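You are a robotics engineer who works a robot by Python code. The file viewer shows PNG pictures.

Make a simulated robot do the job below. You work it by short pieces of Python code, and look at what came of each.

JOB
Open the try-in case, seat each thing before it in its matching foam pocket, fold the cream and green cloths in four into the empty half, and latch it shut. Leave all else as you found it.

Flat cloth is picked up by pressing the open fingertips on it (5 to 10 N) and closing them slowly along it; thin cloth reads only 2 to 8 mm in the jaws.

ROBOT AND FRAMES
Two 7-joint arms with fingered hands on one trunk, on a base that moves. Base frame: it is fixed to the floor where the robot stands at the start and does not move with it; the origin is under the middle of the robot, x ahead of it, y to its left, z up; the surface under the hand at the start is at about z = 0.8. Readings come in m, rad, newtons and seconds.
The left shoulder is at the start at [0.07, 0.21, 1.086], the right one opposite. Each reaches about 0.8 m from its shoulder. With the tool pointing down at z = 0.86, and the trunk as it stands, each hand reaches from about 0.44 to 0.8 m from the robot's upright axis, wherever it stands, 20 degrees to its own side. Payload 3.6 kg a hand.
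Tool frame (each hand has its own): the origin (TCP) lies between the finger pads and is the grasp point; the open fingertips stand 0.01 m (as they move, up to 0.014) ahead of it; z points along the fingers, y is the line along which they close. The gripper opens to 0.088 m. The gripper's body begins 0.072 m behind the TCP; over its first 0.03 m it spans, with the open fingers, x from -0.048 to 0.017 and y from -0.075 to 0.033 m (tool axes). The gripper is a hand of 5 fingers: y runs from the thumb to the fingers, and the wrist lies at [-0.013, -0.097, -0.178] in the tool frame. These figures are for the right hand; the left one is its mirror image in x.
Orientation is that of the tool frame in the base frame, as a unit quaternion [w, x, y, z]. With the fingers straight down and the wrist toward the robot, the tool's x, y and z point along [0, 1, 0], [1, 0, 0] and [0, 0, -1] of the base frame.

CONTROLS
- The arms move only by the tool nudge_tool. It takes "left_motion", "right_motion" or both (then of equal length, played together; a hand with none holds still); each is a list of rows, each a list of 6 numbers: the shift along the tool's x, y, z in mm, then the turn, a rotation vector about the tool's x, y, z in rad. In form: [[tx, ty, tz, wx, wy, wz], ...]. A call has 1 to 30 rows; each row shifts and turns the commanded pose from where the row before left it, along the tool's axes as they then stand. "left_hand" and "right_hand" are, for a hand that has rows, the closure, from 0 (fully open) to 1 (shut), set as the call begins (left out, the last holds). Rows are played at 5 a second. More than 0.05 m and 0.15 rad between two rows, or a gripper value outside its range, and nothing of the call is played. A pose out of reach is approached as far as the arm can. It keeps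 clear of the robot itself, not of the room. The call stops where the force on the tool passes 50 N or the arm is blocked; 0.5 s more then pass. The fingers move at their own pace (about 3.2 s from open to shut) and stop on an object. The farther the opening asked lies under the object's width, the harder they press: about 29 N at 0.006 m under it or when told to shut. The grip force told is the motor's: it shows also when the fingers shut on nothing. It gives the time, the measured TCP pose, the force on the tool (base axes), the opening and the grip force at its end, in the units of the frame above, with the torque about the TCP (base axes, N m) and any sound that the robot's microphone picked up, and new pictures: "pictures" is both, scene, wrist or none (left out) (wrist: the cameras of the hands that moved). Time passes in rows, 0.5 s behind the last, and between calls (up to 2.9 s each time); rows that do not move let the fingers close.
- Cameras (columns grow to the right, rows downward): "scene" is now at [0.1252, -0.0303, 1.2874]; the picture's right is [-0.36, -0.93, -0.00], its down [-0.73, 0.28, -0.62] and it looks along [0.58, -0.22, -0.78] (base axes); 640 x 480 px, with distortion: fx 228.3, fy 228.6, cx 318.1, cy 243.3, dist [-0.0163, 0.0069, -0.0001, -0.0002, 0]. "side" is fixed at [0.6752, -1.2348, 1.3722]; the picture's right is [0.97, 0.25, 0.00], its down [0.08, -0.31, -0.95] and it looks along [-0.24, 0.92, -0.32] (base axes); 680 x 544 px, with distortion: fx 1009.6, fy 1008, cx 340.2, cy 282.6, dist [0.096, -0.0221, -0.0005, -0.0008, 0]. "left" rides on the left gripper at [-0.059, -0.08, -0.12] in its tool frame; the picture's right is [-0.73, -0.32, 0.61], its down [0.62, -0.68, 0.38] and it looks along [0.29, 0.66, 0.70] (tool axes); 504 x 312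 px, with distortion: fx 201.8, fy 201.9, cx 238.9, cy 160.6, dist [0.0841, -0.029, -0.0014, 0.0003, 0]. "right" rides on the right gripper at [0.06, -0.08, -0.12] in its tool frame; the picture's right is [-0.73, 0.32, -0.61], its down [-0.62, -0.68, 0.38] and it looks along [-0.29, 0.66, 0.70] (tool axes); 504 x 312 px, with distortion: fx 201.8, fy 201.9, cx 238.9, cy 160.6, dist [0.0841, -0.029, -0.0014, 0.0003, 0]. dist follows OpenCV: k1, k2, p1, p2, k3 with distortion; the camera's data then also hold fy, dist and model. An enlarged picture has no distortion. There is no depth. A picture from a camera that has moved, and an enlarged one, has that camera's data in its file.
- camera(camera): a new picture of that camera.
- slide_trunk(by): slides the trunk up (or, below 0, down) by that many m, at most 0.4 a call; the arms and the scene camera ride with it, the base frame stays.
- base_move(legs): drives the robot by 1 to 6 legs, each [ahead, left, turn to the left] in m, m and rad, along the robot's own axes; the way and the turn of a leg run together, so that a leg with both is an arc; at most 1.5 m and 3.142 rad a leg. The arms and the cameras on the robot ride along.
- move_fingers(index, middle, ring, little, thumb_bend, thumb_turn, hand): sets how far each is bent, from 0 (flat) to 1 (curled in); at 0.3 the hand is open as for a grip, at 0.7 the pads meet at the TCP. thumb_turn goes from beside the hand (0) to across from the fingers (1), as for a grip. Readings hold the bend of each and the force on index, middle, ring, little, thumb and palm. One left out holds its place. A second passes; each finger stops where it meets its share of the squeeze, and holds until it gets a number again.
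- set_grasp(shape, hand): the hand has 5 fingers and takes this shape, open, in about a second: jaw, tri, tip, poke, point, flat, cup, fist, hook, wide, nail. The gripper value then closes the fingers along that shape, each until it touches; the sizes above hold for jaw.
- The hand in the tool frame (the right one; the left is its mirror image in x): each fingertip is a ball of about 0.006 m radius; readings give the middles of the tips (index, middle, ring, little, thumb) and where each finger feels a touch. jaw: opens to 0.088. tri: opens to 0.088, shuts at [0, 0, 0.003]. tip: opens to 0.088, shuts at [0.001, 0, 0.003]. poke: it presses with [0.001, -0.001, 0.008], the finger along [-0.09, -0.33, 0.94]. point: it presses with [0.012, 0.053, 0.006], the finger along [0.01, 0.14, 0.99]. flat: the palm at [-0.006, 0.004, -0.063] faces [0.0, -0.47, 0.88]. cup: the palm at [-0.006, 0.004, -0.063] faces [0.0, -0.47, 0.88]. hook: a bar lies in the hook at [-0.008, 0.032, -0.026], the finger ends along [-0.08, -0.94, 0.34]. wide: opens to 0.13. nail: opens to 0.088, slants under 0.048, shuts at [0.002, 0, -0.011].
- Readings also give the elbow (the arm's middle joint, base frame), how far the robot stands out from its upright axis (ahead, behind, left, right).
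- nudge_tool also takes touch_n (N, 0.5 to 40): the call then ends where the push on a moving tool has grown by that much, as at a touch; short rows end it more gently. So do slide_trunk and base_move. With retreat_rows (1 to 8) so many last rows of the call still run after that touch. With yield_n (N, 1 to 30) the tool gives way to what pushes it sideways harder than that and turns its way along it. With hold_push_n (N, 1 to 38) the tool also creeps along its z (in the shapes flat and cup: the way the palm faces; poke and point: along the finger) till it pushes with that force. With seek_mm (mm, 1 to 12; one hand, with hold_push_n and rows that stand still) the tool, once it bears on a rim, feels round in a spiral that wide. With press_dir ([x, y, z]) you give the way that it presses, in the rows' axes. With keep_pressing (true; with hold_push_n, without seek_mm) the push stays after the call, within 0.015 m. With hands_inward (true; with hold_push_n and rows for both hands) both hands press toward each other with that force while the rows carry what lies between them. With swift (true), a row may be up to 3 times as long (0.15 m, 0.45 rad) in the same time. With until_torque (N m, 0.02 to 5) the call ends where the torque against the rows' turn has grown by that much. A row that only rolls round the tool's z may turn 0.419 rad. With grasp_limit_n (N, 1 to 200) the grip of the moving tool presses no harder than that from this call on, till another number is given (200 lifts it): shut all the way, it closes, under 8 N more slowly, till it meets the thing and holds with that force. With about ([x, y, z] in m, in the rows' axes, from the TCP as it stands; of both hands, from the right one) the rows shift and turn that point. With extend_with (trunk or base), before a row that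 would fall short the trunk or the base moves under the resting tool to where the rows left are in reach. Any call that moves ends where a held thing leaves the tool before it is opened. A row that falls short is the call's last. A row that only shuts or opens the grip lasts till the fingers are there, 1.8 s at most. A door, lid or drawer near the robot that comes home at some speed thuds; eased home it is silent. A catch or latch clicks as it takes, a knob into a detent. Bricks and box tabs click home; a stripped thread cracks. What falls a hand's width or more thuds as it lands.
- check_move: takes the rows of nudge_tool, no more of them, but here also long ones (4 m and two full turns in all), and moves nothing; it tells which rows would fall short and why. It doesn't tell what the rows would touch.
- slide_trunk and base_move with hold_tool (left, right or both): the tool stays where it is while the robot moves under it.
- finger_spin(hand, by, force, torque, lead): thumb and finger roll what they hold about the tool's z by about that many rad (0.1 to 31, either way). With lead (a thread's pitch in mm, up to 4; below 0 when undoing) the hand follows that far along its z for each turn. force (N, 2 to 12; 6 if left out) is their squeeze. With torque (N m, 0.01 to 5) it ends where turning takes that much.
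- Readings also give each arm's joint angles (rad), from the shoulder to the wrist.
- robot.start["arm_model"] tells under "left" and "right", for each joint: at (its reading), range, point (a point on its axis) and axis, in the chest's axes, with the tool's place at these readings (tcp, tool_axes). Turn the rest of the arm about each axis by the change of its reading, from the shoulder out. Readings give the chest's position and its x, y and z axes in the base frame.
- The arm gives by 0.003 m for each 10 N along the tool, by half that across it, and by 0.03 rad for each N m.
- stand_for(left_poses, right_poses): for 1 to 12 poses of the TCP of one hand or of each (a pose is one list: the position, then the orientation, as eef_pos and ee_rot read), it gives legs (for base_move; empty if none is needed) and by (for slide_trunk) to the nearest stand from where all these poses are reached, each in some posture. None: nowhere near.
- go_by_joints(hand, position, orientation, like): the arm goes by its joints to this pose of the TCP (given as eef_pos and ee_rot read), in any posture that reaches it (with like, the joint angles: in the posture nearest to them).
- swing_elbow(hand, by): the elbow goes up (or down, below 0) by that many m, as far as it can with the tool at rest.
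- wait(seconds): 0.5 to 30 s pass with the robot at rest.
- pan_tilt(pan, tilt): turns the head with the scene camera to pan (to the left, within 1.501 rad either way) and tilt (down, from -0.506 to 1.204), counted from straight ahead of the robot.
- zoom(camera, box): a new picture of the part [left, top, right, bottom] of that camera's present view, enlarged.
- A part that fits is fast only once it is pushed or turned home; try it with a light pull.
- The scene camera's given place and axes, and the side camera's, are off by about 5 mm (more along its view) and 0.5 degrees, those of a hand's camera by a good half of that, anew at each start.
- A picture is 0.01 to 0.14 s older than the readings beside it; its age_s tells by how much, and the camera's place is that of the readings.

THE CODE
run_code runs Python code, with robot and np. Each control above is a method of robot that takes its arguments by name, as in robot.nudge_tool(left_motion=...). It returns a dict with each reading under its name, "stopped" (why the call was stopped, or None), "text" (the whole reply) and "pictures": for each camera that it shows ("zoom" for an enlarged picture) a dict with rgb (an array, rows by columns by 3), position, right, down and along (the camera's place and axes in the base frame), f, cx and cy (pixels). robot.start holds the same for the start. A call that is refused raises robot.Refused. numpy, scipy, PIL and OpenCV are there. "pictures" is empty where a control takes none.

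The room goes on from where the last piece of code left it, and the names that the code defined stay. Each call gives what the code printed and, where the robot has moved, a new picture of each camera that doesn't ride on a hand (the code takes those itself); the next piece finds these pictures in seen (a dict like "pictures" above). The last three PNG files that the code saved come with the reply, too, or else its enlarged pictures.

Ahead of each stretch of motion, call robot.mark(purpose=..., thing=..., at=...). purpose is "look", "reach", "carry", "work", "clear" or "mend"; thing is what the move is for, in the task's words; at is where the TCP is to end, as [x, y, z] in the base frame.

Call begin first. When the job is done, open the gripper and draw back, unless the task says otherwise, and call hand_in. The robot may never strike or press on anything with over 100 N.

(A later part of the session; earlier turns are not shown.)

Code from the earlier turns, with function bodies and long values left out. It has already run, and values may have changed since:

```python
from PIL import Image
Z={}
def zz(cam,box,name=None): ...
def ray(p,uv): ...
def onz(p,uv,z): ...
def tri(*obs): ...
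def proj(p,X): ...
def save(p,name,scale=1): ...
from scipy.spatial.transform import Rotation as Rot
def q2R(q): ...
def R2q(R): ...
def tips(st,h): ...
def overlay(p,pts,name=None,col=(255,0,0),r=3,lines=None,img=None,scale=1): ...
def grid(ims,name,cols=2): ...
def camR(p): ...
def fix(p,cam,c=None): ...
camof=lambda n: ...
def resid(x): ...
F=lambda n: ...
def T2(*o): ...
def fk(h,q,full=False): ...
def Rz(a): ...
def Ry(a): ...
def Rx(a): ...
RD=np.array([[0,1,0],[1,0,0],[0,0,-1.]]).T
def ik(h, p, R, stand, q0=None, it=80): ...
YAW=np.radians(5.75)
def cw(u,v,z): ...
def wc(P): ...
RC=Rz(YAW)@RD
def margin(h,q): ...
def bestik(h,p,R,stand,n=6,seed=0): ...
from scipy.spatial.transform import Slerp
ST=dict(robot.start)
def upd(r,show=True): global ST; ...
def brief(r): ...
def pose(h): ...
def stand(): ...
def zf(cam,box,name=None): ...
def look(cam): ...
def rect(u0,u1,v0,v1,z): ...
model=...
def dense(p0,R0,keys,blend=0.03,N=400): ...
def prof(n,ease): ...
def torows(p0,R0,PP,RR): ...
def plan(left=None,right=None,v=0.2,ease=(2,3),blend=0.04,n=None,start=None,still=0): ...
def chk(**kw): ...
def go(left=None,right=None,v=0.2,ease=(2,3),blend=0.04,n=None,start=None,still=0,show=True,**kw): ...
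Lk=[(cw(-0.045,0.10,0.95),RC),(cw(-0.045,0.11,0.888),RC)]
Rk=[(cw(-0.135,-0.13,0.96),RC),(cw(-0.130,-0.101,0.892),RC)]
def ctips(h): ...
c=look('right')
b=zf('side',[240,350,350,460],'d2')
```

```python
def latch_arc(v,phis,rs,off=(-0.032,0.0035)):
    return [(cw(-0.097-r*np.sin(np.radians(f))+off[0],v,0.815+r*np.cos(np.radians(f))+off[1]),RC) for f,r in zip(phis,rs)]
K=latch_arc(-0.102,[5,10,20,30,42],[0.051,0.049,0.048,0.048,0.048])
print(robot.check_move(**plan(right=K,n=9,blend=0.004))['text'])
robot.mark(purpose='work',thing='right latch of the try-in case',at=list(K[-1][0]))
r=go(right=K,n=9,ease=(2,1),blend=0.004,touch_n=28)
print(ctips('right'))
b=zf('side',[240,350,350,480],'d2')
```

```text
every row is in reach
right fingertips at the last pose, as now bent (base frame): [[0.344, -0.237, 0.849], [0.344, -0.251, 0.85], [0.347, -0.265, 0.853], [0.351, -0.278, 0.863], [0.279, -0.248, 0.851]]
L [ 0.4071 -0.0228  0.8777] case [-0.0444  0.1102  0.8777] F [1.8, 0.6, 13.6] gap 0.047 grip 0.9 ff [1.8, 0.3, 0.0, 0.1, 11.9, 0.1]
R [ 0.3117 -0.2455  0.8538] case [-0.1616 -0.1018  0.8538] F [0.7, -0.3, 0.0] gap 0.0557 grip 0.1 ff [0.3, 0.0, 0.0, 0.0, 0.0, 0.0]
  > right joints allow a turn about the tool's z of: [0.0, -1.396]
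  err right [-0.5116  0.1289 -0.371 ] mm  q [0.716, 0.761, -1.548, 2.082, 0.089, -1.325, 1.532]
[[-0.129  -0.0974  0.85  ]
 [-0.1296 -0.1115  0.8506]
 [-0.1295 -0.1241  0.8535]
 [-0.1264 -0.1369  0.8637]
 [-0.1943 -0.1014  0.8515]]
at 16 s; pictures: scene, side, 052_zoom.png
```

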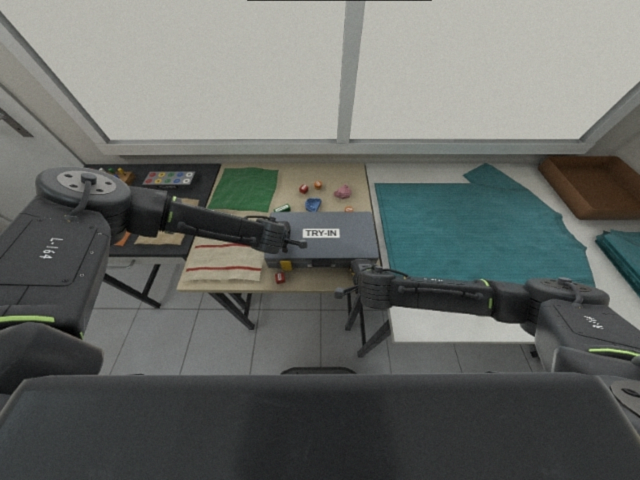

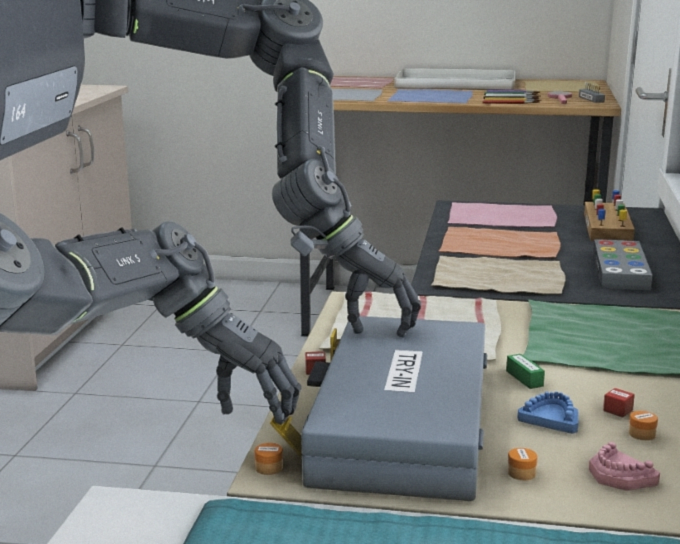

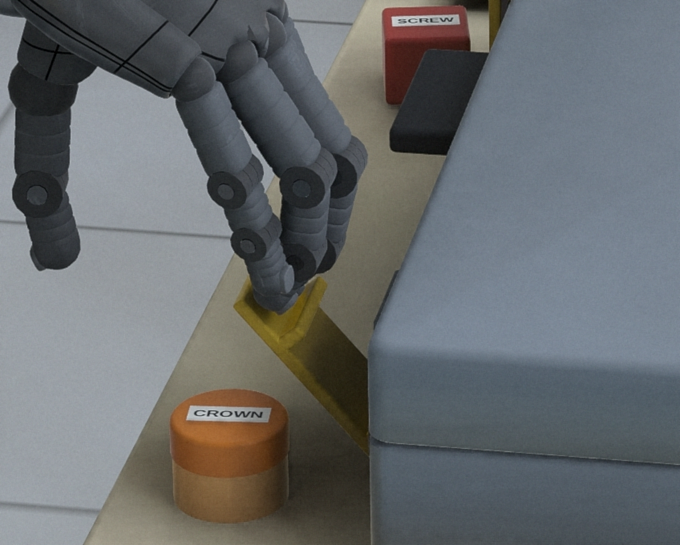

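```python
robot.mark(purpose='reach',thing='left latch of the try-in case',at=list(cw(-0.130,0.102,0.886)))
Rk=[(cw(-0.158,-0.102,0.897),RC),(cw(-0.045,-0.095,0.90),RC),(cw(-0.04,-0.095,0.886),RC)]
Lk=[(cw(-0.048,0.11,0.897),RC),(cw(-0.125,0.102,0.897),RC),(cw(-0.130,0.102,0.888),RC)]
r=go(left=Lk,right=Rk,v=0.15,blend=0.015,left_hand=0.4,right_hand=0.4)
print(ctips('left'),ctips('right'))
robot.mark(purpose='work',thing='try-in case (steady it by the lid)',at=list(cw(-0.04,-0.095,0.877)))
r=upd(robot.nudge_tool(right_motion=[[0,0,4,0,0,0],[0,0,3,0,0,0]]+[[0]*6]*3,hold_push_n=13,keep_pressing=True))
print(ctips('left'))
b=zf('side',[240,310,380,480],'d2')
```

```text
L [ 0.3219 -0.038   0.8822] case [-0.1307  0.1036  0.8822] F [0.3, -0.1, 0.5] gap 0.0529 grip 0.0 ff [0.0, 0.0, 0.1, 0.0, 0.1, 0.0]
R [ 0.4325 -0.2271  0.8849] case [-0.0396 -0.0956  0.8849] F [-0.5, -0.9, -0.2] gap 0.0557 grip 0.0 ff [0.0, 0.1, 0.0, 0.1, 0.0, 0.1]
  > left joints allow a turn about the tool's z of: [6.283, -1.222]
  > right joints allow a turn about the tool's z of: [1.92, -0.873]
  err left [-0.8349  1.5377 -5.8   ] mm  q [1.389, 0.546, -2.192, 2.054, 0.347, -1.234, 2.004]
  err right [ 0.4809 -0.5705 -1.1   ] mm  q [0.911, 0.635, -1.447, 1.766, 0.365, -1.194, 1.332]
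[[-0.0984  0.0989  0.8793]
 [-0.0983  0.1136  0.8793]
 [-0.0978  0.1271  0.8813]
 [-0.0976  0.1393  0.892 ]
 [-0.1635  0.1033  0.8791]] [[-0.007  -0.0915  0.8811]
 [-0.0077 -0.1056  0.8817]
 [-0.0077 -0.1182  0.8846]
 [-0.0047 -0.131   0.8948]
 [-0.0723 -0.0948  0.8826]]
L [ 0.3215 -0.0377  0.8823] case [-0.131   0.104   0.8823] F [0.3, -0.1, 0.0] gap 0.0529 grip 0.1 ff [0.0, 0.0, 0.1, 0.0, 0.0, 0.0]
R [ 0.4341 -0.2263  0.8769] case [-0.0379 -0.095   0.8769] F [0.9, -0.5, 14.1] gap 0.044 grip 2.1 ff [7.8, 1.3, 0.0, 0.0, 5.2, 0.1]
  > right joints allow a turn about the tool's z of: [0.349, -0.873]
[[-0.0987  0.0992  0.8794]
 [-0.0987  0.1139  0.8794]
 [-0.0982  0.1274  0.8814]
 [-0.0979  0.1396  0.8921]
 [-0.1638  0.1036  0.8792]]
at 20 s; pictures: scene, side, 056_zoom.png
```

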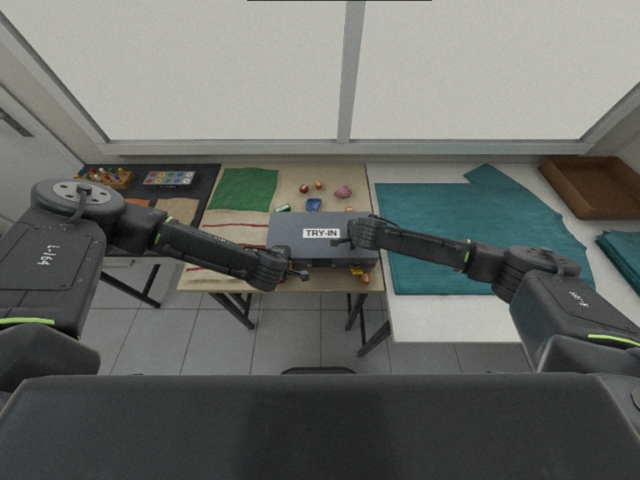

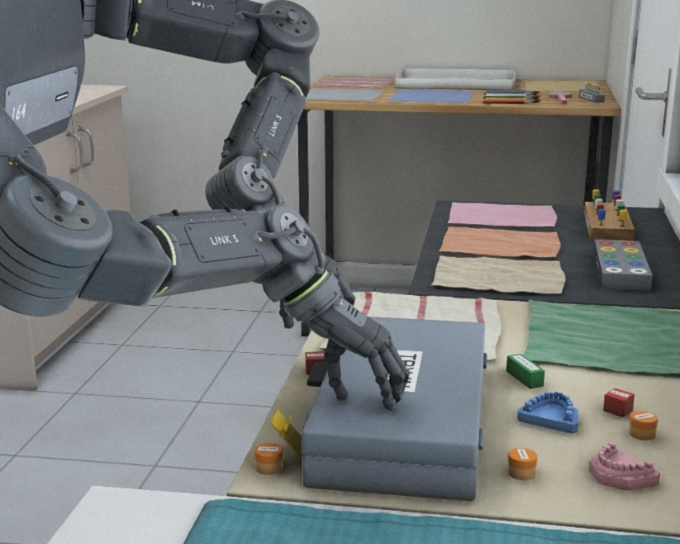

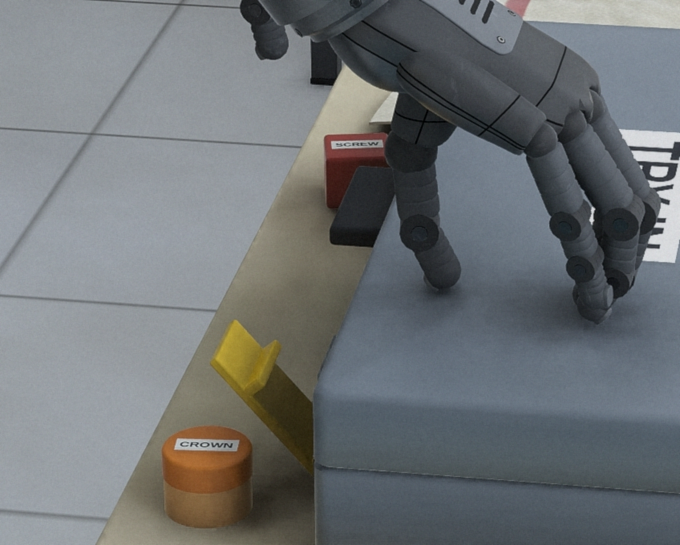

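```python
robot.mark(purpose='work',thing='left latch of the try-in case',at=list(cw(-0.158,0.102,0.857)))
r=go(left=[(cw(-0.1303,0.102,0.869),RC)],n=4,ease=(0,1),touch_n=6)
print(ctips('left'))
if ctips('left')[0,2]<0.8725:
    K=latch_arc(0.102,[5,10,20,30,37],[0.051,0.049,0.048,0.048,0.048])
    r=go(left=K,n=8,ease=(2,1),blend=0.004,touch_n=28)
    print(ctips('left'))
c=look('left');save(c,'o1.png',2)
b=zf('side',[240,310,380,480],'d2');save(b,'o2.png')
```

```text
STOPPED: stopped in row 4 (left hand): the force on the tool changed by as much as was asked; the commanded pose now lies on the row's line, as far along as the tool got
L [ 0.3224 -0.0395  0.8733] case [-0.1303  0.1021  0.8733] F [-1.1, 0.5, 3.5] gap 0.0522 grip 0.1 ff [1.6, 4.5, 0.0, 0.0, 0.0, 0.0]
R [ 0.4333 -0.226   0.8771] case [-0.0387 -0.0946  0.8771] F [0.4, -0.8, 13.0] gap 0.0481 grip 1.0 ff [2.8, 0.5, 0.1, 0.0, 10.1, 0.0]
  > left joints allow a turn about the tool's z of: [6.283, -1.222]
  > stopped in row 4 (left hand): the force on the tool changed by as much as was asked; the commanded pose now lies on the row's line, as far along as the tool got
  err left [-0.0364  0.0677  4.3   ] mm  q [1.361, 0.534, -2.187, 2.019, 0.333, -1.225, 2.004]
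[[-0.098   0.0974  0.8704]
 [-0.0991  0.1109  0.8704]
 [-0.0975  0.1256  0.8725]
 [-0.0973  0.1378  0.8832]
 [-0.1631  0.1017  0.8702]]
L [ 0.2948 -0.042   0.8569] case [-0.158   0.1023  0.8569] F [1.4, 0.2, 0.5] gap 0.054 grip 0.0 ff [0.1, 0.2, 0.0, 0.0, 0.0, 0.0]
R [ 0.4333 -0.2261  0.8771] case [-0.0387 -0.0947  0.8771] F [1.3, -0.4, 12.8] gap 0.0482 grip 0.6 ff [2.6, 0.5, 0.0, 0.0, 9.9, 0.0]
  > left joints allow a turn about the tool's z of: [4.014, -1.047]
  err left [-0.1881  0.3316  0.0655] mm  q [1.295, 0.538, -2.203, 2.054, 0.262, -1.271, 2.037]
[[-0.126   0.0966  0.8527]
 [-0.1255  0.1111  0.8542]
 [-0.125   0.1256  0.8557]
 [-0.1246  0.1378  0.8664]
 [-0.1909  0.1022  0.8541]]
at 24 s; pictures: scene, side, o1.png, o2.png
```

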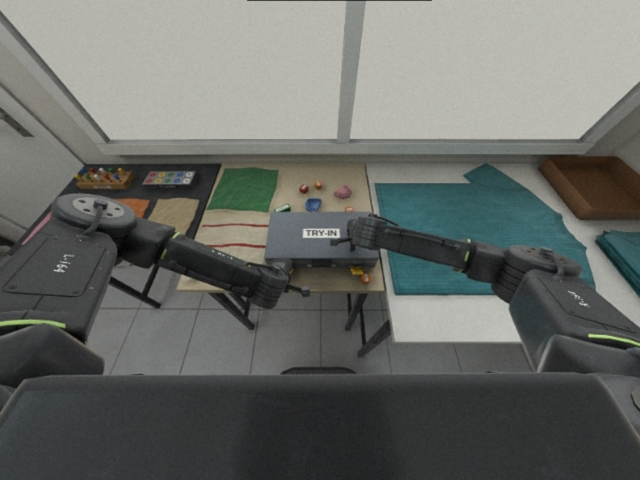

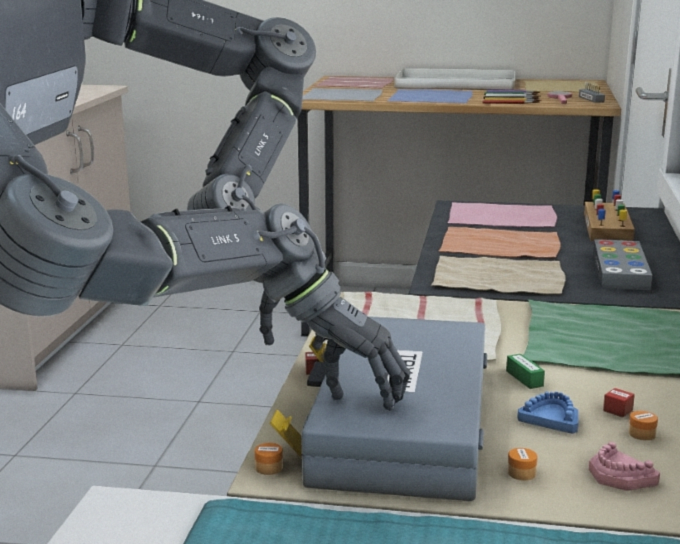

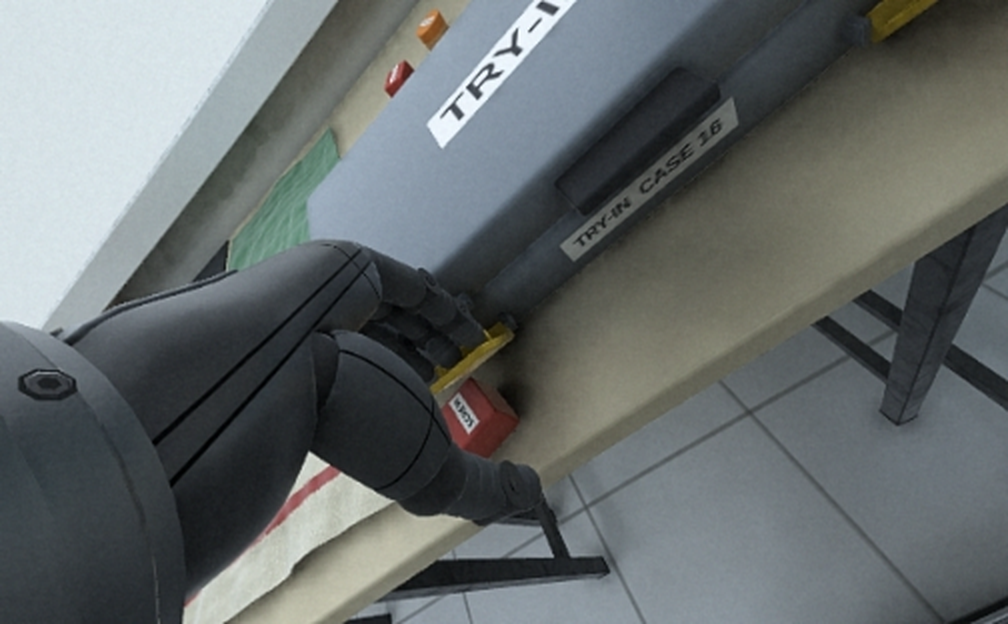

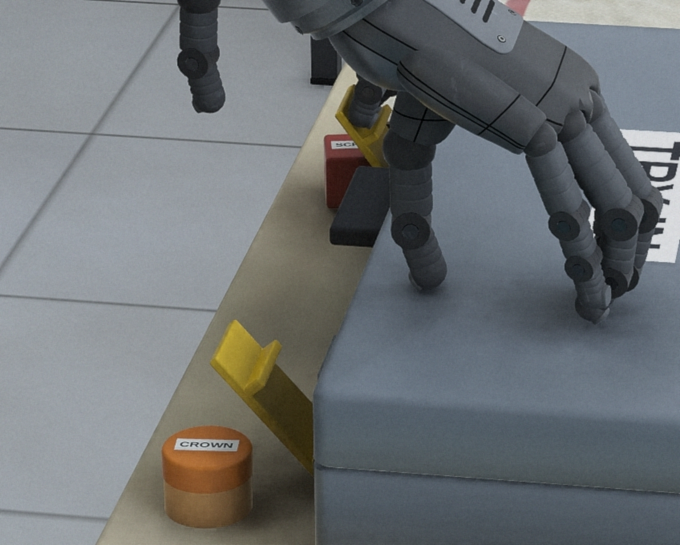

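```python
def cpose(h):
    p,R=pose(h);f=np.array(ST[h+'_wrist_force'],float)
    if np.linalg.norm(f)>2.5:
        fl=R.T@f;p=p-R@(fl*np.array([0.00015,0.00015,0.00033]))
    return p,R
def plan(left=None,right=None,v=0.2,ease=(2,3),blend=0.04,n=None,start=None,still=0,fin=None):
    D={};S={}
    for h,k in(('left',left),('right',right)):
        if k is not None:
            S[h]=(start or {}).get(h) or cpose(h);D[h]=dense(*S[h],k,blend)
    L=max(d[0][-1] for d in D.values())
    if n is None:
        n=1
        while prof(n,ease)[1]*L>min(v*0.2,0.043):n+=1
    out={}
    for h,(t,Pd,Rd) in D.items():
        m=max(1,int(round(n*(fin or {}).get(h,1))));f=np.r_[prof(m,ease)[0],np.ones(n-m)]
        tt=np.clip(f*t[-1],0,t[-1])
        PP=np.stack([np.interp(tt,t,Pd[:,i]) for i in range(3)],1);RR=Slerp(t,Rd)(tt).as_matrix()
        out[h+'_motion']=torows(*S[h],PP,RR)+[[0.]*6]*still
    return out
def go(left=None,right=None,v=0.2,ease=(2,3),blend=0.04,n=None,start=None,still=0,show=True,fin=None,**kw):
    m=plan(left,right,v,ease,blend,n,start,still,fin)
    r=upd(robot.nudge_tool(**m,**kw),show)
    if show:
        for h,k in(('left',left),('right',right)):
            if k is not None: print('  err',h,(pose(h)[0]-k[-1][0])*1000,'mm  q',ST[h+'_joint angles'])
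    return r
def RA(alpha,yaw=0): return Rz(YAW+np.radians(yaw))@Ry(np.radians(alpha-90))@RD
HU,HZ=0.0956,0.840
def lidpose(th,al,v=0.005,r0=(-0.2018,0.0175)):
    t=np.radians(th);R=RA(al)
    p=cw(HU+r0[0]*np.cos(t)+r0[1]*np.sin(t),v,HZ-r0[0]*np.sin(t)+r0[1]*np.cos(t))-0.003*R[:,2]
    return p,R
alf=lambda th:25+0.70*th
print(wc(lidpose(0,25)[0]))
Rk=[(cw(-0.05,-0.09,0.912),RA(88)),(cw(-0.14,-0.025,0.925),RA(55)),(cw(-0.158,0.005,0.883),RA(25)),lidpose(0,25)]
Lk=[(cw(-0.16,0.104,0.895),RC),(cw(-0.15,0.23,0.92),RC)]
chk(left=Lk,right=Rk,fin={'left':0.55},blend=0.025)
chk(right=Rk+[lidpose(t,alf(t)) for t in range(10,111,10)],n=30,blend=0.01)
```

```text
[-0.1089  0.005   0.8588]
14 rows: every row is in reach
left fingertips at the last pose, as now bent (base frame): [[0.324, 0.084, 0.915], [0.321, 0.098, 0.916], [0.321, 0.112, 0.919], [0.319, 0.124, 0.929], [0.257, 0.082, 0.916]]
right fingertips at the last pose, as now bent (base frame): [[0.368, -0.129, 0.883], [0.37, -0.143, 0.884], [0.369, -0.157, 0.887], [0.362, -0.17, 0.893], [0.344, -0.136, 0.83]]
30 rows: right hand would fall short: row 18, 19, 20, 21, 22, 23, 24, 25, 26, 27, 28, 29, 30 (row 18: the arm would meet the other arm; short by 0.006 m and 0.017 rad; no clear posture reaches the last pose from here; it does with the base 0.1 m ahead and 0.0 to the left; with extend_with the robot looks for a place from which the rows are in reach)
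right fingertips at the last pose, as now bent (base frame): [[0.67, -0.097, 1.016], [0.672, -0.11, 1.016], [0.675, -0.124, 1.019], [0.681, -0.137, 1.028], [0.613, -0.107, 1.028]]
at 24 s; pictures: scene, side
```

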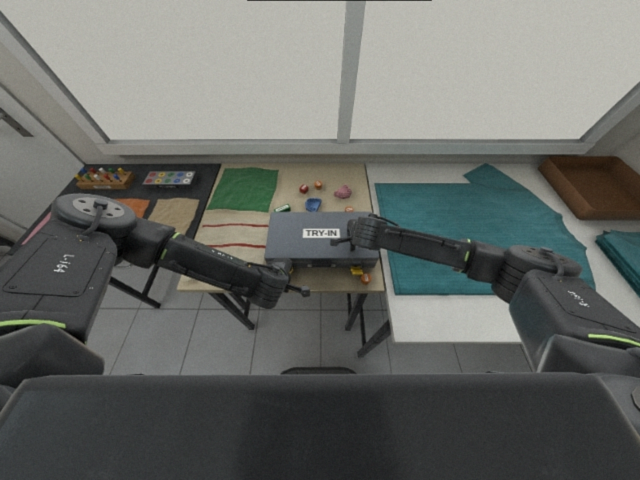

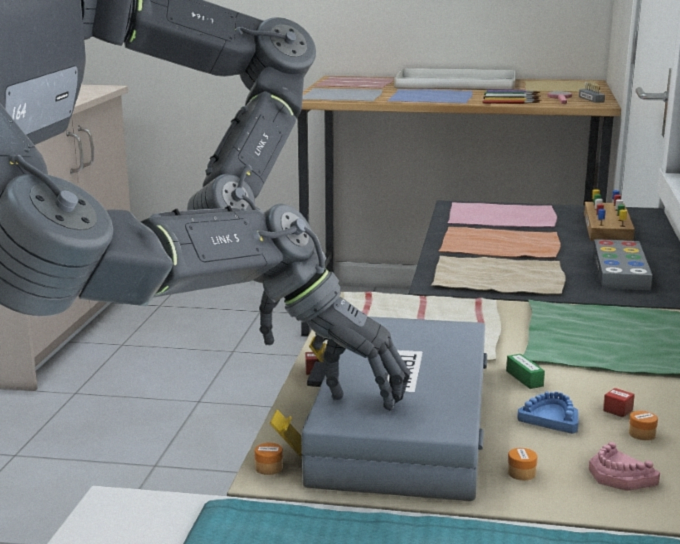

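```python
chk(left=Lk,right=Rk+[lidpose(t,alf(t)) for t in range(10,111,10)],n=30,blend=0.01,fin={'left':0.25})
robot.mark(purpose='reach',thing='lid tab of the try-in case',at=list(lidpose(0,25)[0]))
p,R=lidpose(0,25)
r=go(left=Lk,right=Rk[:3]+[(p-0.02*R[:,2],R)],fin={'left':0.6},blend=0.025,right_hand=0.66,v=0.18)
print(ctips('right'),ST['right_elbow'],ST['right_fingertips'])
b=zf('side',[130,290,380,490],'d2');save(b,'o2.png')
c=look('right');overlay(c,tips(ST,'right'),'o1.png',lines=model,scale=2)
```

```text
30 rows: right hand would fall short: row 28, 29, 30 (row 28: the arm is stretched; short by 0.007 m and 0.017 rad; no clear posture reaches the last pose from here; it does with the base 0.1 m ahead and 0.0 to the left; with extend_with the robot looks for a place from which the rows are in reach)
left fingertips at the last pose, as now bent (base frame): [[0.323, 0.084, 0.915], [0.321, 0.098, 0.916], [0.321, 0.112, 0.919], [0.319, 0.124, 0.929], [0.257, 0.082, 0.916]]
right fingertips at the last pose, as now bent (base frame): [[0.67, -0.097, 1.016], [0.672, -0.11, 1.016], [0.675, -0.124, 1.019], [0.681, -0.137, 1.028], [0.613, -0.107, 1.028]]
STOPPED: stopped in row 3 (right hand): the held thing left the tool; the commanded pose is now the measured one
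L [ 0.2914 -0.0233  0.8962] case [-0.1596  0.1213  0.8962] F [0.5, -0.1, -0.3] gap 0.0536 grip 0.0 ff [0.0, 0.0, 0.0, 0.0, 0.0, 0.0]
R [ 0.408  -0.2162  0.9111] case [-0.0629 -0.0823  0.9111] F [0.4, -1.0, -0.3] gap 0.0281 grip 0.0 ff [0.0, 0.1, 0.0, 0.0, 0.1, 0.0]
  > left joints allow a turn about the tool's z of: [1.222, -1.047]
  > right joints allow a turn about the tool's z of: [0.175, -1.047]
  > stopped in row 3 (right hand): the held thing left the tool; the commanded pose is now the measured one
  err left [   1.3885 -109.1145  -23.8   ] mm  q [1.403, 0.632, -2.21, 2.192, 0.314, -1.29, 2.004]
  err right [ 72.6068 -80.4464  43.8798] mm  q [0.873, 0.663, -1.449, 1.944, 0.19, -1.304, 1.421]
[[-0.0413 -0.0765  0.9102]
 [-0.0414 -0.0917  0.9101]
 [-0.0402 -0.1048  0.9139]
 [-0.0416 -0.1183  0.9238]
 [-0.0833 -0.0821  0.9054]] [0.213, -0.519, 1.122] [[0.0058, 0.0213, 0.0034], [-0.0094, 0.0212, 0.0035], [-0.0225, 0.0228, -0.0001], [-0.0361, 0.0225, -0.0101], [0.0003, -0.021, 0.0033]]
at 25 s; pictures: scene, side, o2.png, o1.png
```

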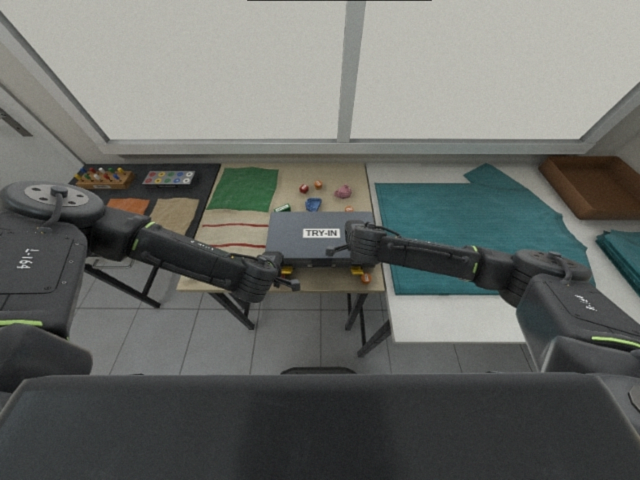

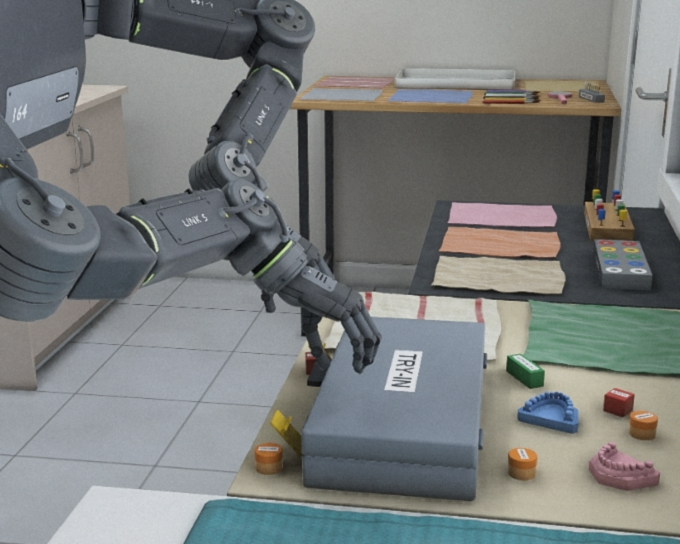

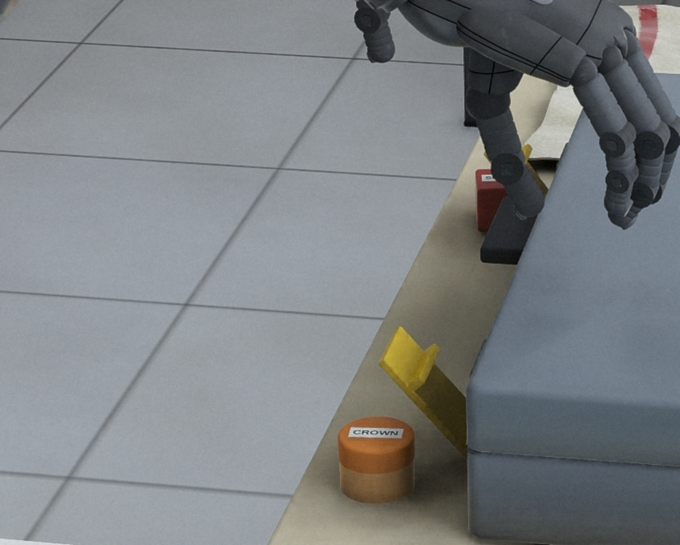

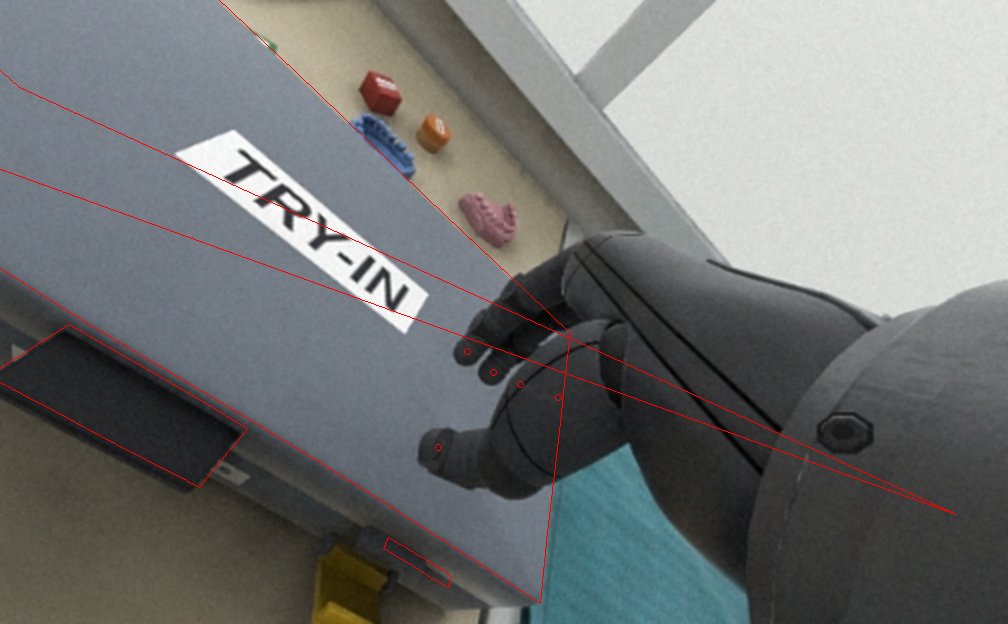

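```python
alf=lambda th:25+0.50*th
Lk=[(cw(-0.15,0.23,0.92),RC)]
Rk=[(cw(-0.14,-0.025,0.925),RA(55)),(cw(-0.158,0.005,0.883),RA(25))]
chk(left=Lk,right=Rk+[lidpose(t,alf(t)) for t in range(0,116,5)],n=30,blend=0.01,fin={'left':0.2})
p,R=lidpose(0,25)
r=go(left=Lk,right=Rk+[(p-0.02*R[:,2],R)],fin={'left':0.6},blend=0.025,v=0.18)
print(ctips('right'),ST['right_elbow'],ST['right_fingertips'])
b=zf('side',[130,290,380,490],'d2');save(b,'o2.png')
c=look('right');overlay(c,tips(ST,'right'),'o1.png',lines=model[3:],scale=2)
```

```text
30 rows: right hand would fall short: row 30 (row 30: the arm is stretched; short by 0.004 m and 0.0 rad; the last pose is in reach with the trunk moved by -0.05 m; with extend_with the robot looks for a place from which the rows are in reach)
left fingertips at the last pose, as now bent (base frame): [[0.323, 0.083, 0.916], [0.321, 0.097, 0.917], [0.321, 0.111, 0.92], [0.319, 0.124, 0.93], [0.257, 0.082, 0.917]]
right fingertips at the last pose, as now bent (base frame): [[0.678, -0.097, 1.018], [0.679, -0.111, 1.018], [0.681, -0.125, 1.021], [0.682, -0.138, 1.031], [0.637, -0.106, 1.012]]
L [0.2902 0.0859 0.9193] case [-0.1498  0.2301  0.9193] F [0.7, -0.3, 0.1] gap 0.0536 grip 0.0 ff [0.0, 0.0, 0.0, 0.0, 0.0, 0.1]
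R [ 0.3359 -0.1356  0.8668] case [-0.1265  0.0051  0.8668] F [1.5, -3.0, 0.0] gap 0.0288 grip 0.0 ff [0.0, 0.1, 0.0, 0.0, 0.0, 0.0]
  > left joints allow a turn about the tool's z of: [0.873, -1.222]
  > right joints allow a turn about the tool's z of: [0.873, -4.014]
  err left [ 0.1885  0.0855 -0.7   ] mm  q [1.398, 1.089, -2.128, 2.265, 0.272, -1.066, 1.693]
  err right [ 0.5068  0.1536 -0.4202] mm  q [0.077, 0.223, -1.154, 1.386, -1.78, -1.222, 2.044]
[[-0.1145  0.0109  0.8847]
 [-0.1144 -0.0043  0.8845]
 [-0.1169 -0.0174  0.8875]
 [-0.1261 -0.031   0.8915]
 [-0.1333  0.0047  0.8456]] [0.035, -0.413, 0.982] [[0.0058, 0.0213, 0.0034], [-0.0094, 0.0212, 0.0035], [-0.0225, 0.0228, -0.0001], [-0.0361, 0.0225, -0.0101], [-0.0004, -0.0221, 0.0028]]
at 29 s; pictures: scene, side, o2.png, o1.png
```

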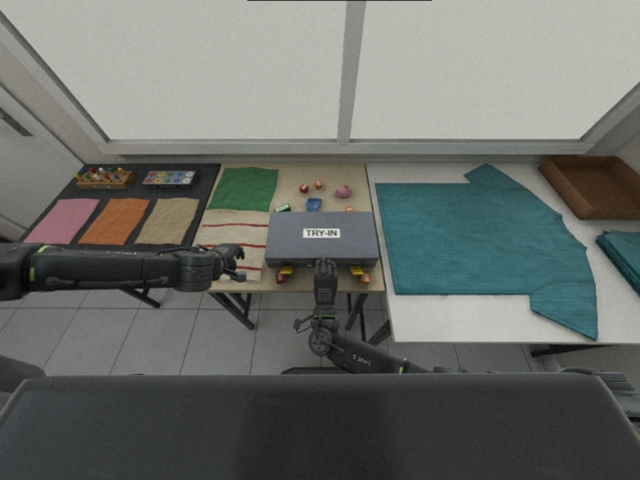

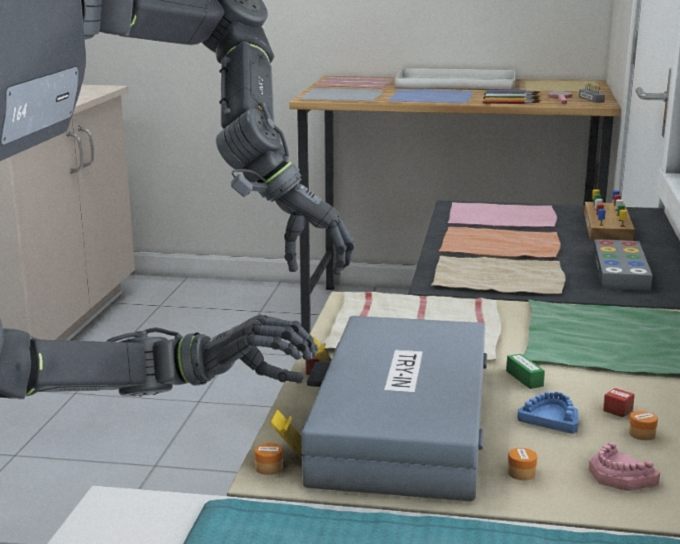

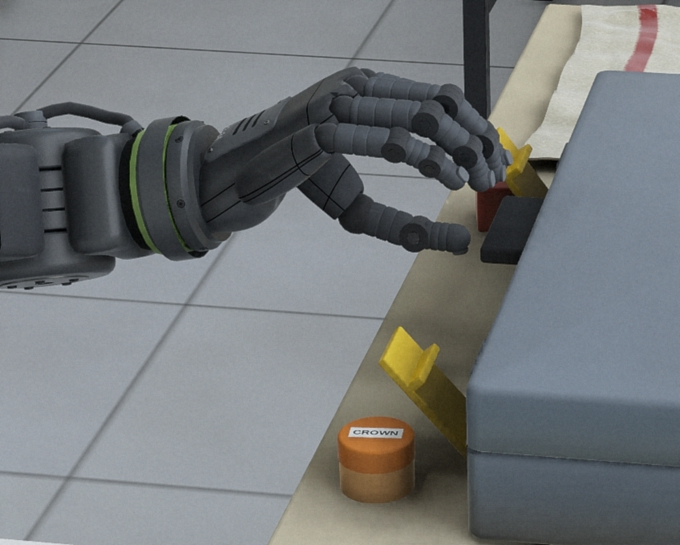

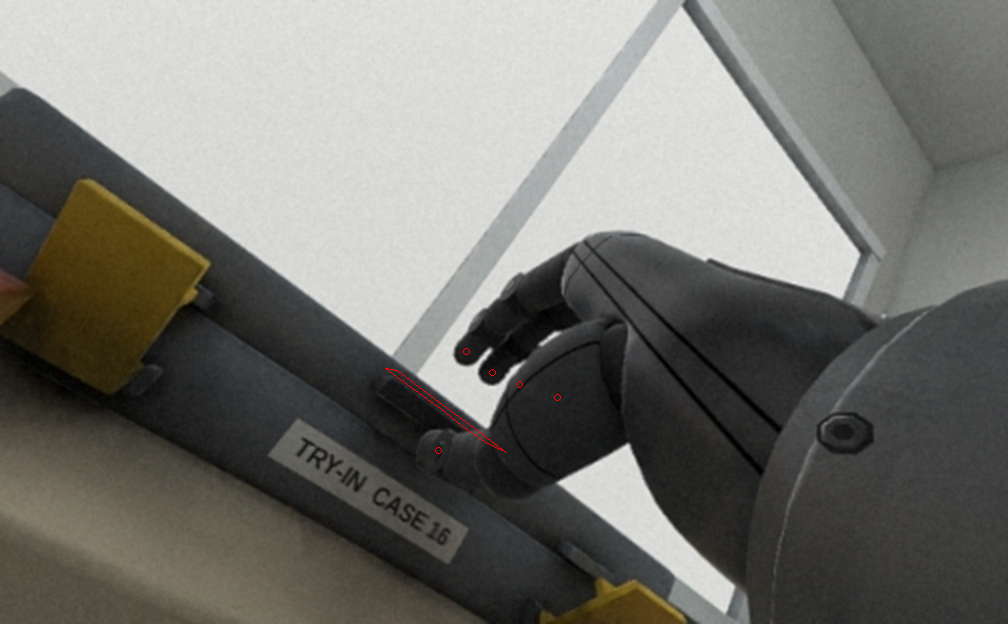

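```python
robot.mark(purpose='reach',thing='lid tab of the try-in case',at=list(lidpose(0,25)[0]))
p,R=lidpose(0,25)
r=go(right=[(p+np.array([0,0,-0.0005]),R)],n=4,ease=(0,2),start={'right':pose('right')})
print(ctips('right'))
r=upd(robot.nudge_tool(right_motion=[[0]*6],right_hand=1.0,grasp_limit_n=14))
print(ctips('right'));print(r['text'])
b=zf('side',[250,330,350,410],'d2');save(b,'o2.png')
c=look('right');save(c,'o1.png',2)
```

```text
L [0.2903 0.0851 0.9196] case [-0.1498  0.2293  0.9196] F [0.6, -0.6, -0.3] gap 0.0536 grip 0.0 ff [0.1, 0.0, 0.1, 0.0, 0.0, 0.0]
R [ 0.3531 -0.1348  0.8584] case [-0.1093  0.0042  0.8584] F [1.5, -3.3, 0.5] gap 0.0288 grip 0.1 ff [0.0, 0.0, 0.0, 0.1, 0.1, 0.0]
  > right joints allow a turn about the tool's z of: [0.873, -4.014]
  err right [-0.3282 -0.8625  0.1321] mm  q [0.115, 0.199, -1.147, 1.309, -1.777, -1.211, 2.089]
[[-0.0972  0.01    0.8763]
 [-0.0972 -0.0052  0.8761]
 [-0.0998 -0.0183  0.8791]
 [-0.109  -0.0319  0.8831]
 [-0.1161  0.0038  0.8372]]
L [0.2901 0.085  0.9198] case [-0.15    0.2292  0.9198] F [0.2, -0.4, 0.1] gap 0.0536 grip 0.1 ff [0.1, 0.0, 0.1, 0.0, 0.1, 0.1]
R [ 0.3528 -0.1349  0.8592] case [-0.1096  0.0041  0.8592] F [1.9, -3.4, 2.7] gap 0.0017 grip 14.1 ff [10.6, 2.9, 3.6, 0.0, 14.8, 0.0]
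  > right joints allow a turn about the tool's z of: [0.873, -4.014]
[[-0.1041  0.0103  0.8617]
 [-0.1048 -0.0046  0.8634]
 [-0.1076 -0.0205  0.8628]
 [-0.1184 -0.0316  0.8642]
 [-0.1119  0.004   0.8468]]
clock: 32.1
left_eef_pos: [0.2901, 0.085, 0.9198]
left_ee_rot: [0.001, 0.67, 0.743, 0.0]
left_wrist_force: [0.2, -0.4, 0.1]
left_mean force: [0.22, -0.43, -0.07]
left_wrist_torque: [0.05, 0.02, 0.02]
left_finger_gap: 0.0536
left_finger_force: 0.1
left_shape: jaw
left_bend: [0.46, 0.46, 0.46, 0.46, 0.45, 0.99]
left_finger forces: [0.1, 0.0, 0.1, 0.0, 0.1, 0.1]
left_fingertips: [[-0.0047, 0.0326, 0.0041], [0.0089, 0.0325, 0.0025], [0.0234, 0.0329, 0.001], [0.0356, 0.0332, -0.0097], [-0.0003, -0.0328, 0.003]]
left_joint angles: [1.398, 1.086, -2.126, 2.267, 0.274, -1.07, 1.693]
left_elbow: [0.084, 0.318, 1.242]
right_eef_pos: [0.3528, -0.1349, 0.8592]
right_ee_rot: [0.363, 0.564, 0.625, 0.399]
right_wrist_force: [1.9, -3.4, 2.7]
right_mean force: [1.56, -3.16, 1.11]
right_wrist_torque: [-0.05, -0.1, 0.46]
right_finger_gap: 0.0017
right_finger_force: 14.1
right_shape: jaw
right_bend: [0.67, 0.7, 0.7, 0.72, 0.65, 1.0]
right_finger forces: [10.6, 2.9, 3.6, 0.0, 14.8, 0.0]
right_fingertips: [[0.0062, 0.0046, 0.004], [-0.0087, 0.0058, 0.0027], [-0.0246, 0.004, 0.0004], [-0.0357, 0.0008, -0.01], [-0.0001, -0.0122, 0.0031]]
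right_touch: [[0.0066, 0.0018, 0.0064], [-0.0098, 0.0027, 0.006], [-0.0235, 0.0007, 0.0027], -, [0.0006, -0.0104, -0.0003]]
right_joint angles: [0.117, 0.199, -1.147, 1.307, -1.78, -1.213, 2.089]
right_elbow: [0.046, -0.405, 0.983]
right joints allow a turn about the tool's z of: [0.873, -4.014]
trunk travel left (down, up): [-0.821, 0.119]
robot x, y, heading: [-0.0958, -0.1708, 0.104]
stands out: [0.47, 0.27, 0.54, 0.32]
chest position: [-0.0941, -0.1716, 1.2855]
chest axes: [[0.9947, 0.1029, -0.0014], [-0.1029, 0.9947, -0.001], [0.0013, 0.0011, 1.0]]
head pan, tilt: [0.0, 0.998]
at 32 s; pictures: scene, side, o2.png, o1.png
```

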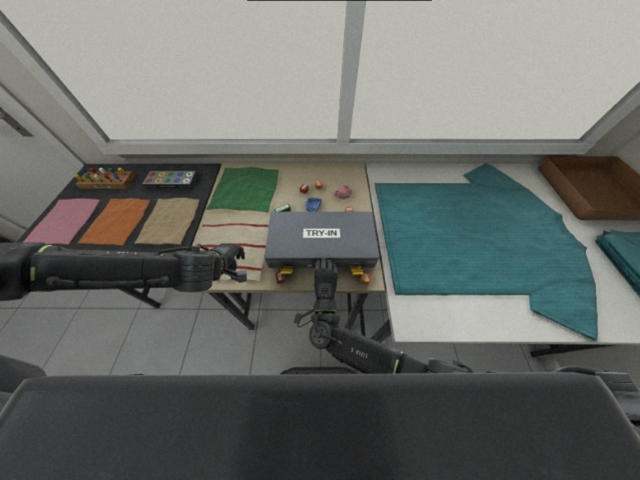

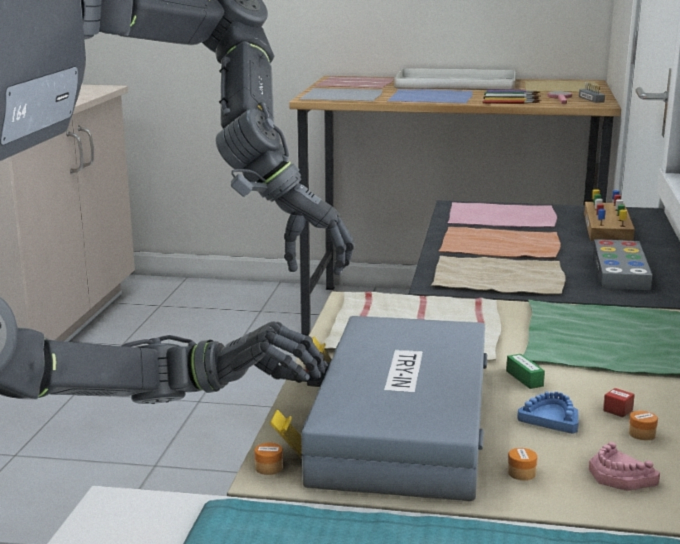

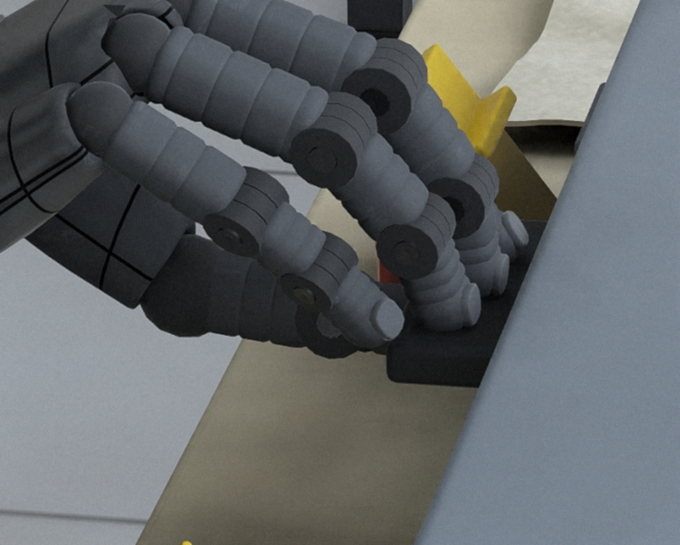

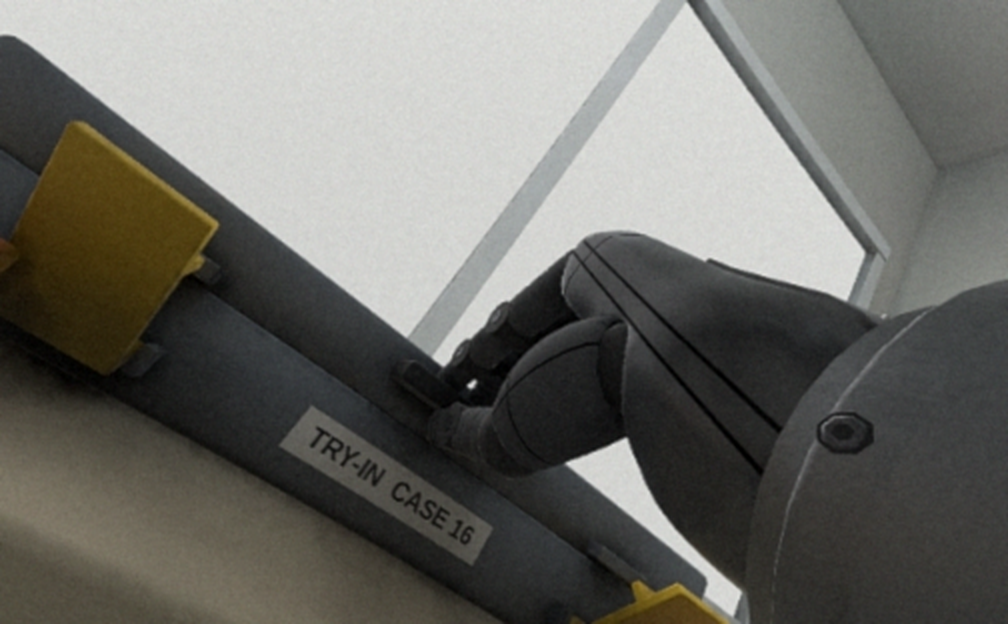

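```python
PIN=np.array([0,-0.0038,0.0035])
p,R=pose('right');c0=wc(p+R@PIN);R0L=(c0[0]-HU,c0[2]-HZ-0.0005);print(R0L)
def lidpose(th,al,v=0.0045,r0=None):
    r0=r0 or R0L;t=np.radians(th);R=RA(al)
    return cw(HU+r0[0]*np.cos(t)+r0[1]*np.sin(t),v,HZ-r0[0]*np.sin(t)+r0[1]*np.cos(t))-R@PIN,R
robot.mark(purpose='work',thing='lid of the try-in case',at=list(lidpose(100,alf(100))[0]))
r=go(right=[lidpose(t,alf(t)) for t in (2,4,6)],n=4,ease=(1,0),blend=0.0,touch_n=14,start={'right':pose('right')})
print(ctips('right'))
if not r['stopped'] and ST['right_finger_force']>5:
    r=go(right=[lidpose(t,alf(t)) for t in range(9,85,3)],v=0.14,ease=(2,3),blend=0.0,start={'right':lidpose(6,alf(6))})
    print(ctips('right'))
b=zf('side',[300,130,680,500],'d2');save(b,'o2.png')
a=zf('scene',[255,160,385,298],'s1');save(a,'o1.png')
```

```text
(np.float64(-0.20364855612151067), np.float64(0.01378513960813893))
L [0.2904 0.0853 0.9197] case [-0.1497  0.2294  0.9197] F [0.3, -0.5, -0.2] gap 0.0536 grip 0.0 ff [0.1, 0.1, 0.0, 0.0, 0.1, 0.0]
R [ 0.3559 -0.134   0.8795] case [-0.1065  0.0047  0.8795] F [1.7, -1.9, -1.7] gap 0.0012 grip 14.1 ff [8.1, 2.0, 3.3, 0.0, 14.5, 0.0]
  > right joints allow a turn about the tool's z of: [0.873, -4.014]
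  err right [ 0.3118  0.2226 -0.495 ] mm  q [0.093, 0.236, -1.108, 1.466, -1.689, -1.136, 1.958]
[[-0.1006  0.009   0.8807]
 [-0.1014 -0.0037  0.8829]
 [-0.1034 -0.0188  0.8818]
 [-0.1149 -0.031   0.8847]
 [-0.1094  0.0049  0.8668]]
L [0.2904 0.0857 0.9196] case [-0.1496  0.2298  0.9196] F [0.5, -0.5, 0.0] gap 0.0536 grip 0.1 ff [0.1, 0.0, 0.0, 0.0, 0.1, 0.0]
R [ 0.5524 -0.1141  1.0469] case [0.091  0.0048 1.0469] F [-0.8, 0.5, -0.3] gap 0.0018 grip 13.7 ff [10.0, 3.3, 5.9, 0.0, 18.9, 0.1]
  > right joints allow a turn about the tool's z of: [0.524, -2.269]
  err right [ 0.8515  0.3904 -1.7804] mm  q [0.686, 0.01, -0.642, 1.525, -0.213, -1.236, 0.688]
[[ 0.0969  0.0055  1.0455]
 [ 0.0986 -0.0044  1.0447]
 [ 0.0976 -0.0186  1.0482]
 [ 0.088  -0.0309  1.0565]
 [ 0.0826  0.0037  1.0414]]
at 37 s; pictures: scene, side, o2.png, o1.png
```

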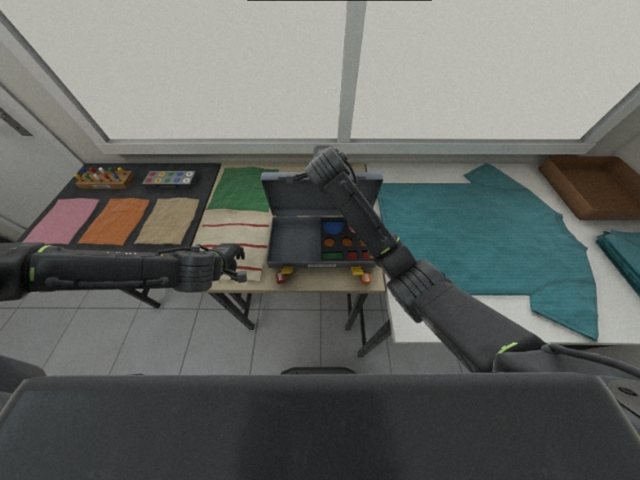

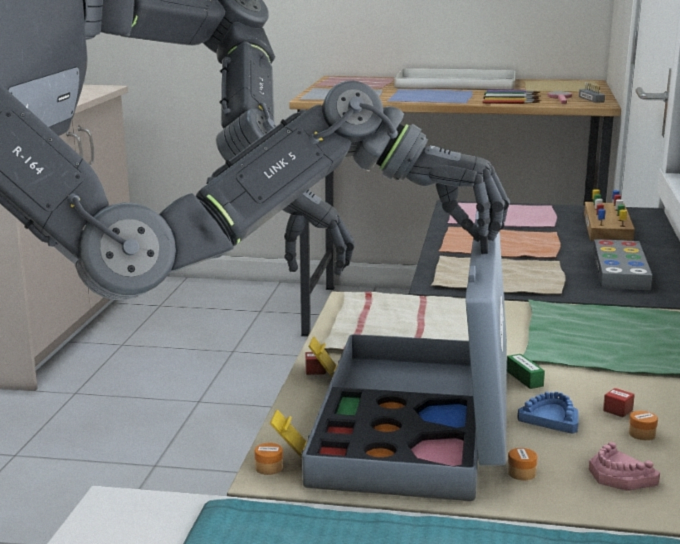

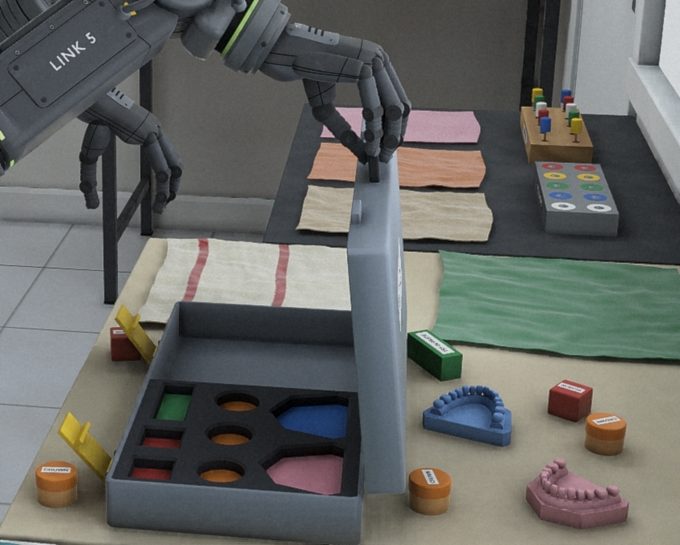

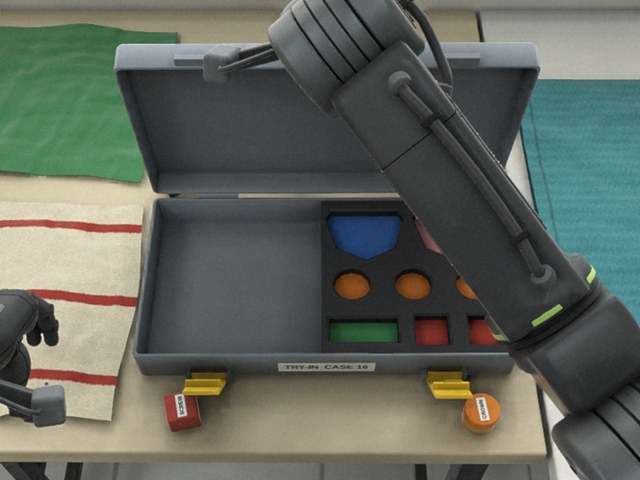

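```python
a=zf('scene',[316,212,380,266],'s_pock');save(a,'o1.png',2)
b=zf('side',[300,380,480,480],'d_pock');save(b,'o2.png',2)
c=zf('side',[505,380,600,445],'d_blue');d=zf('side',[575,425,675,500],'d_pink')
grid([Image.fromarray(c['rgb']),Image.fromarray(d['rgb'])],'o3.png')
```

```text
at 37 s; pictures: o1.png, o2.png, o3.png
```

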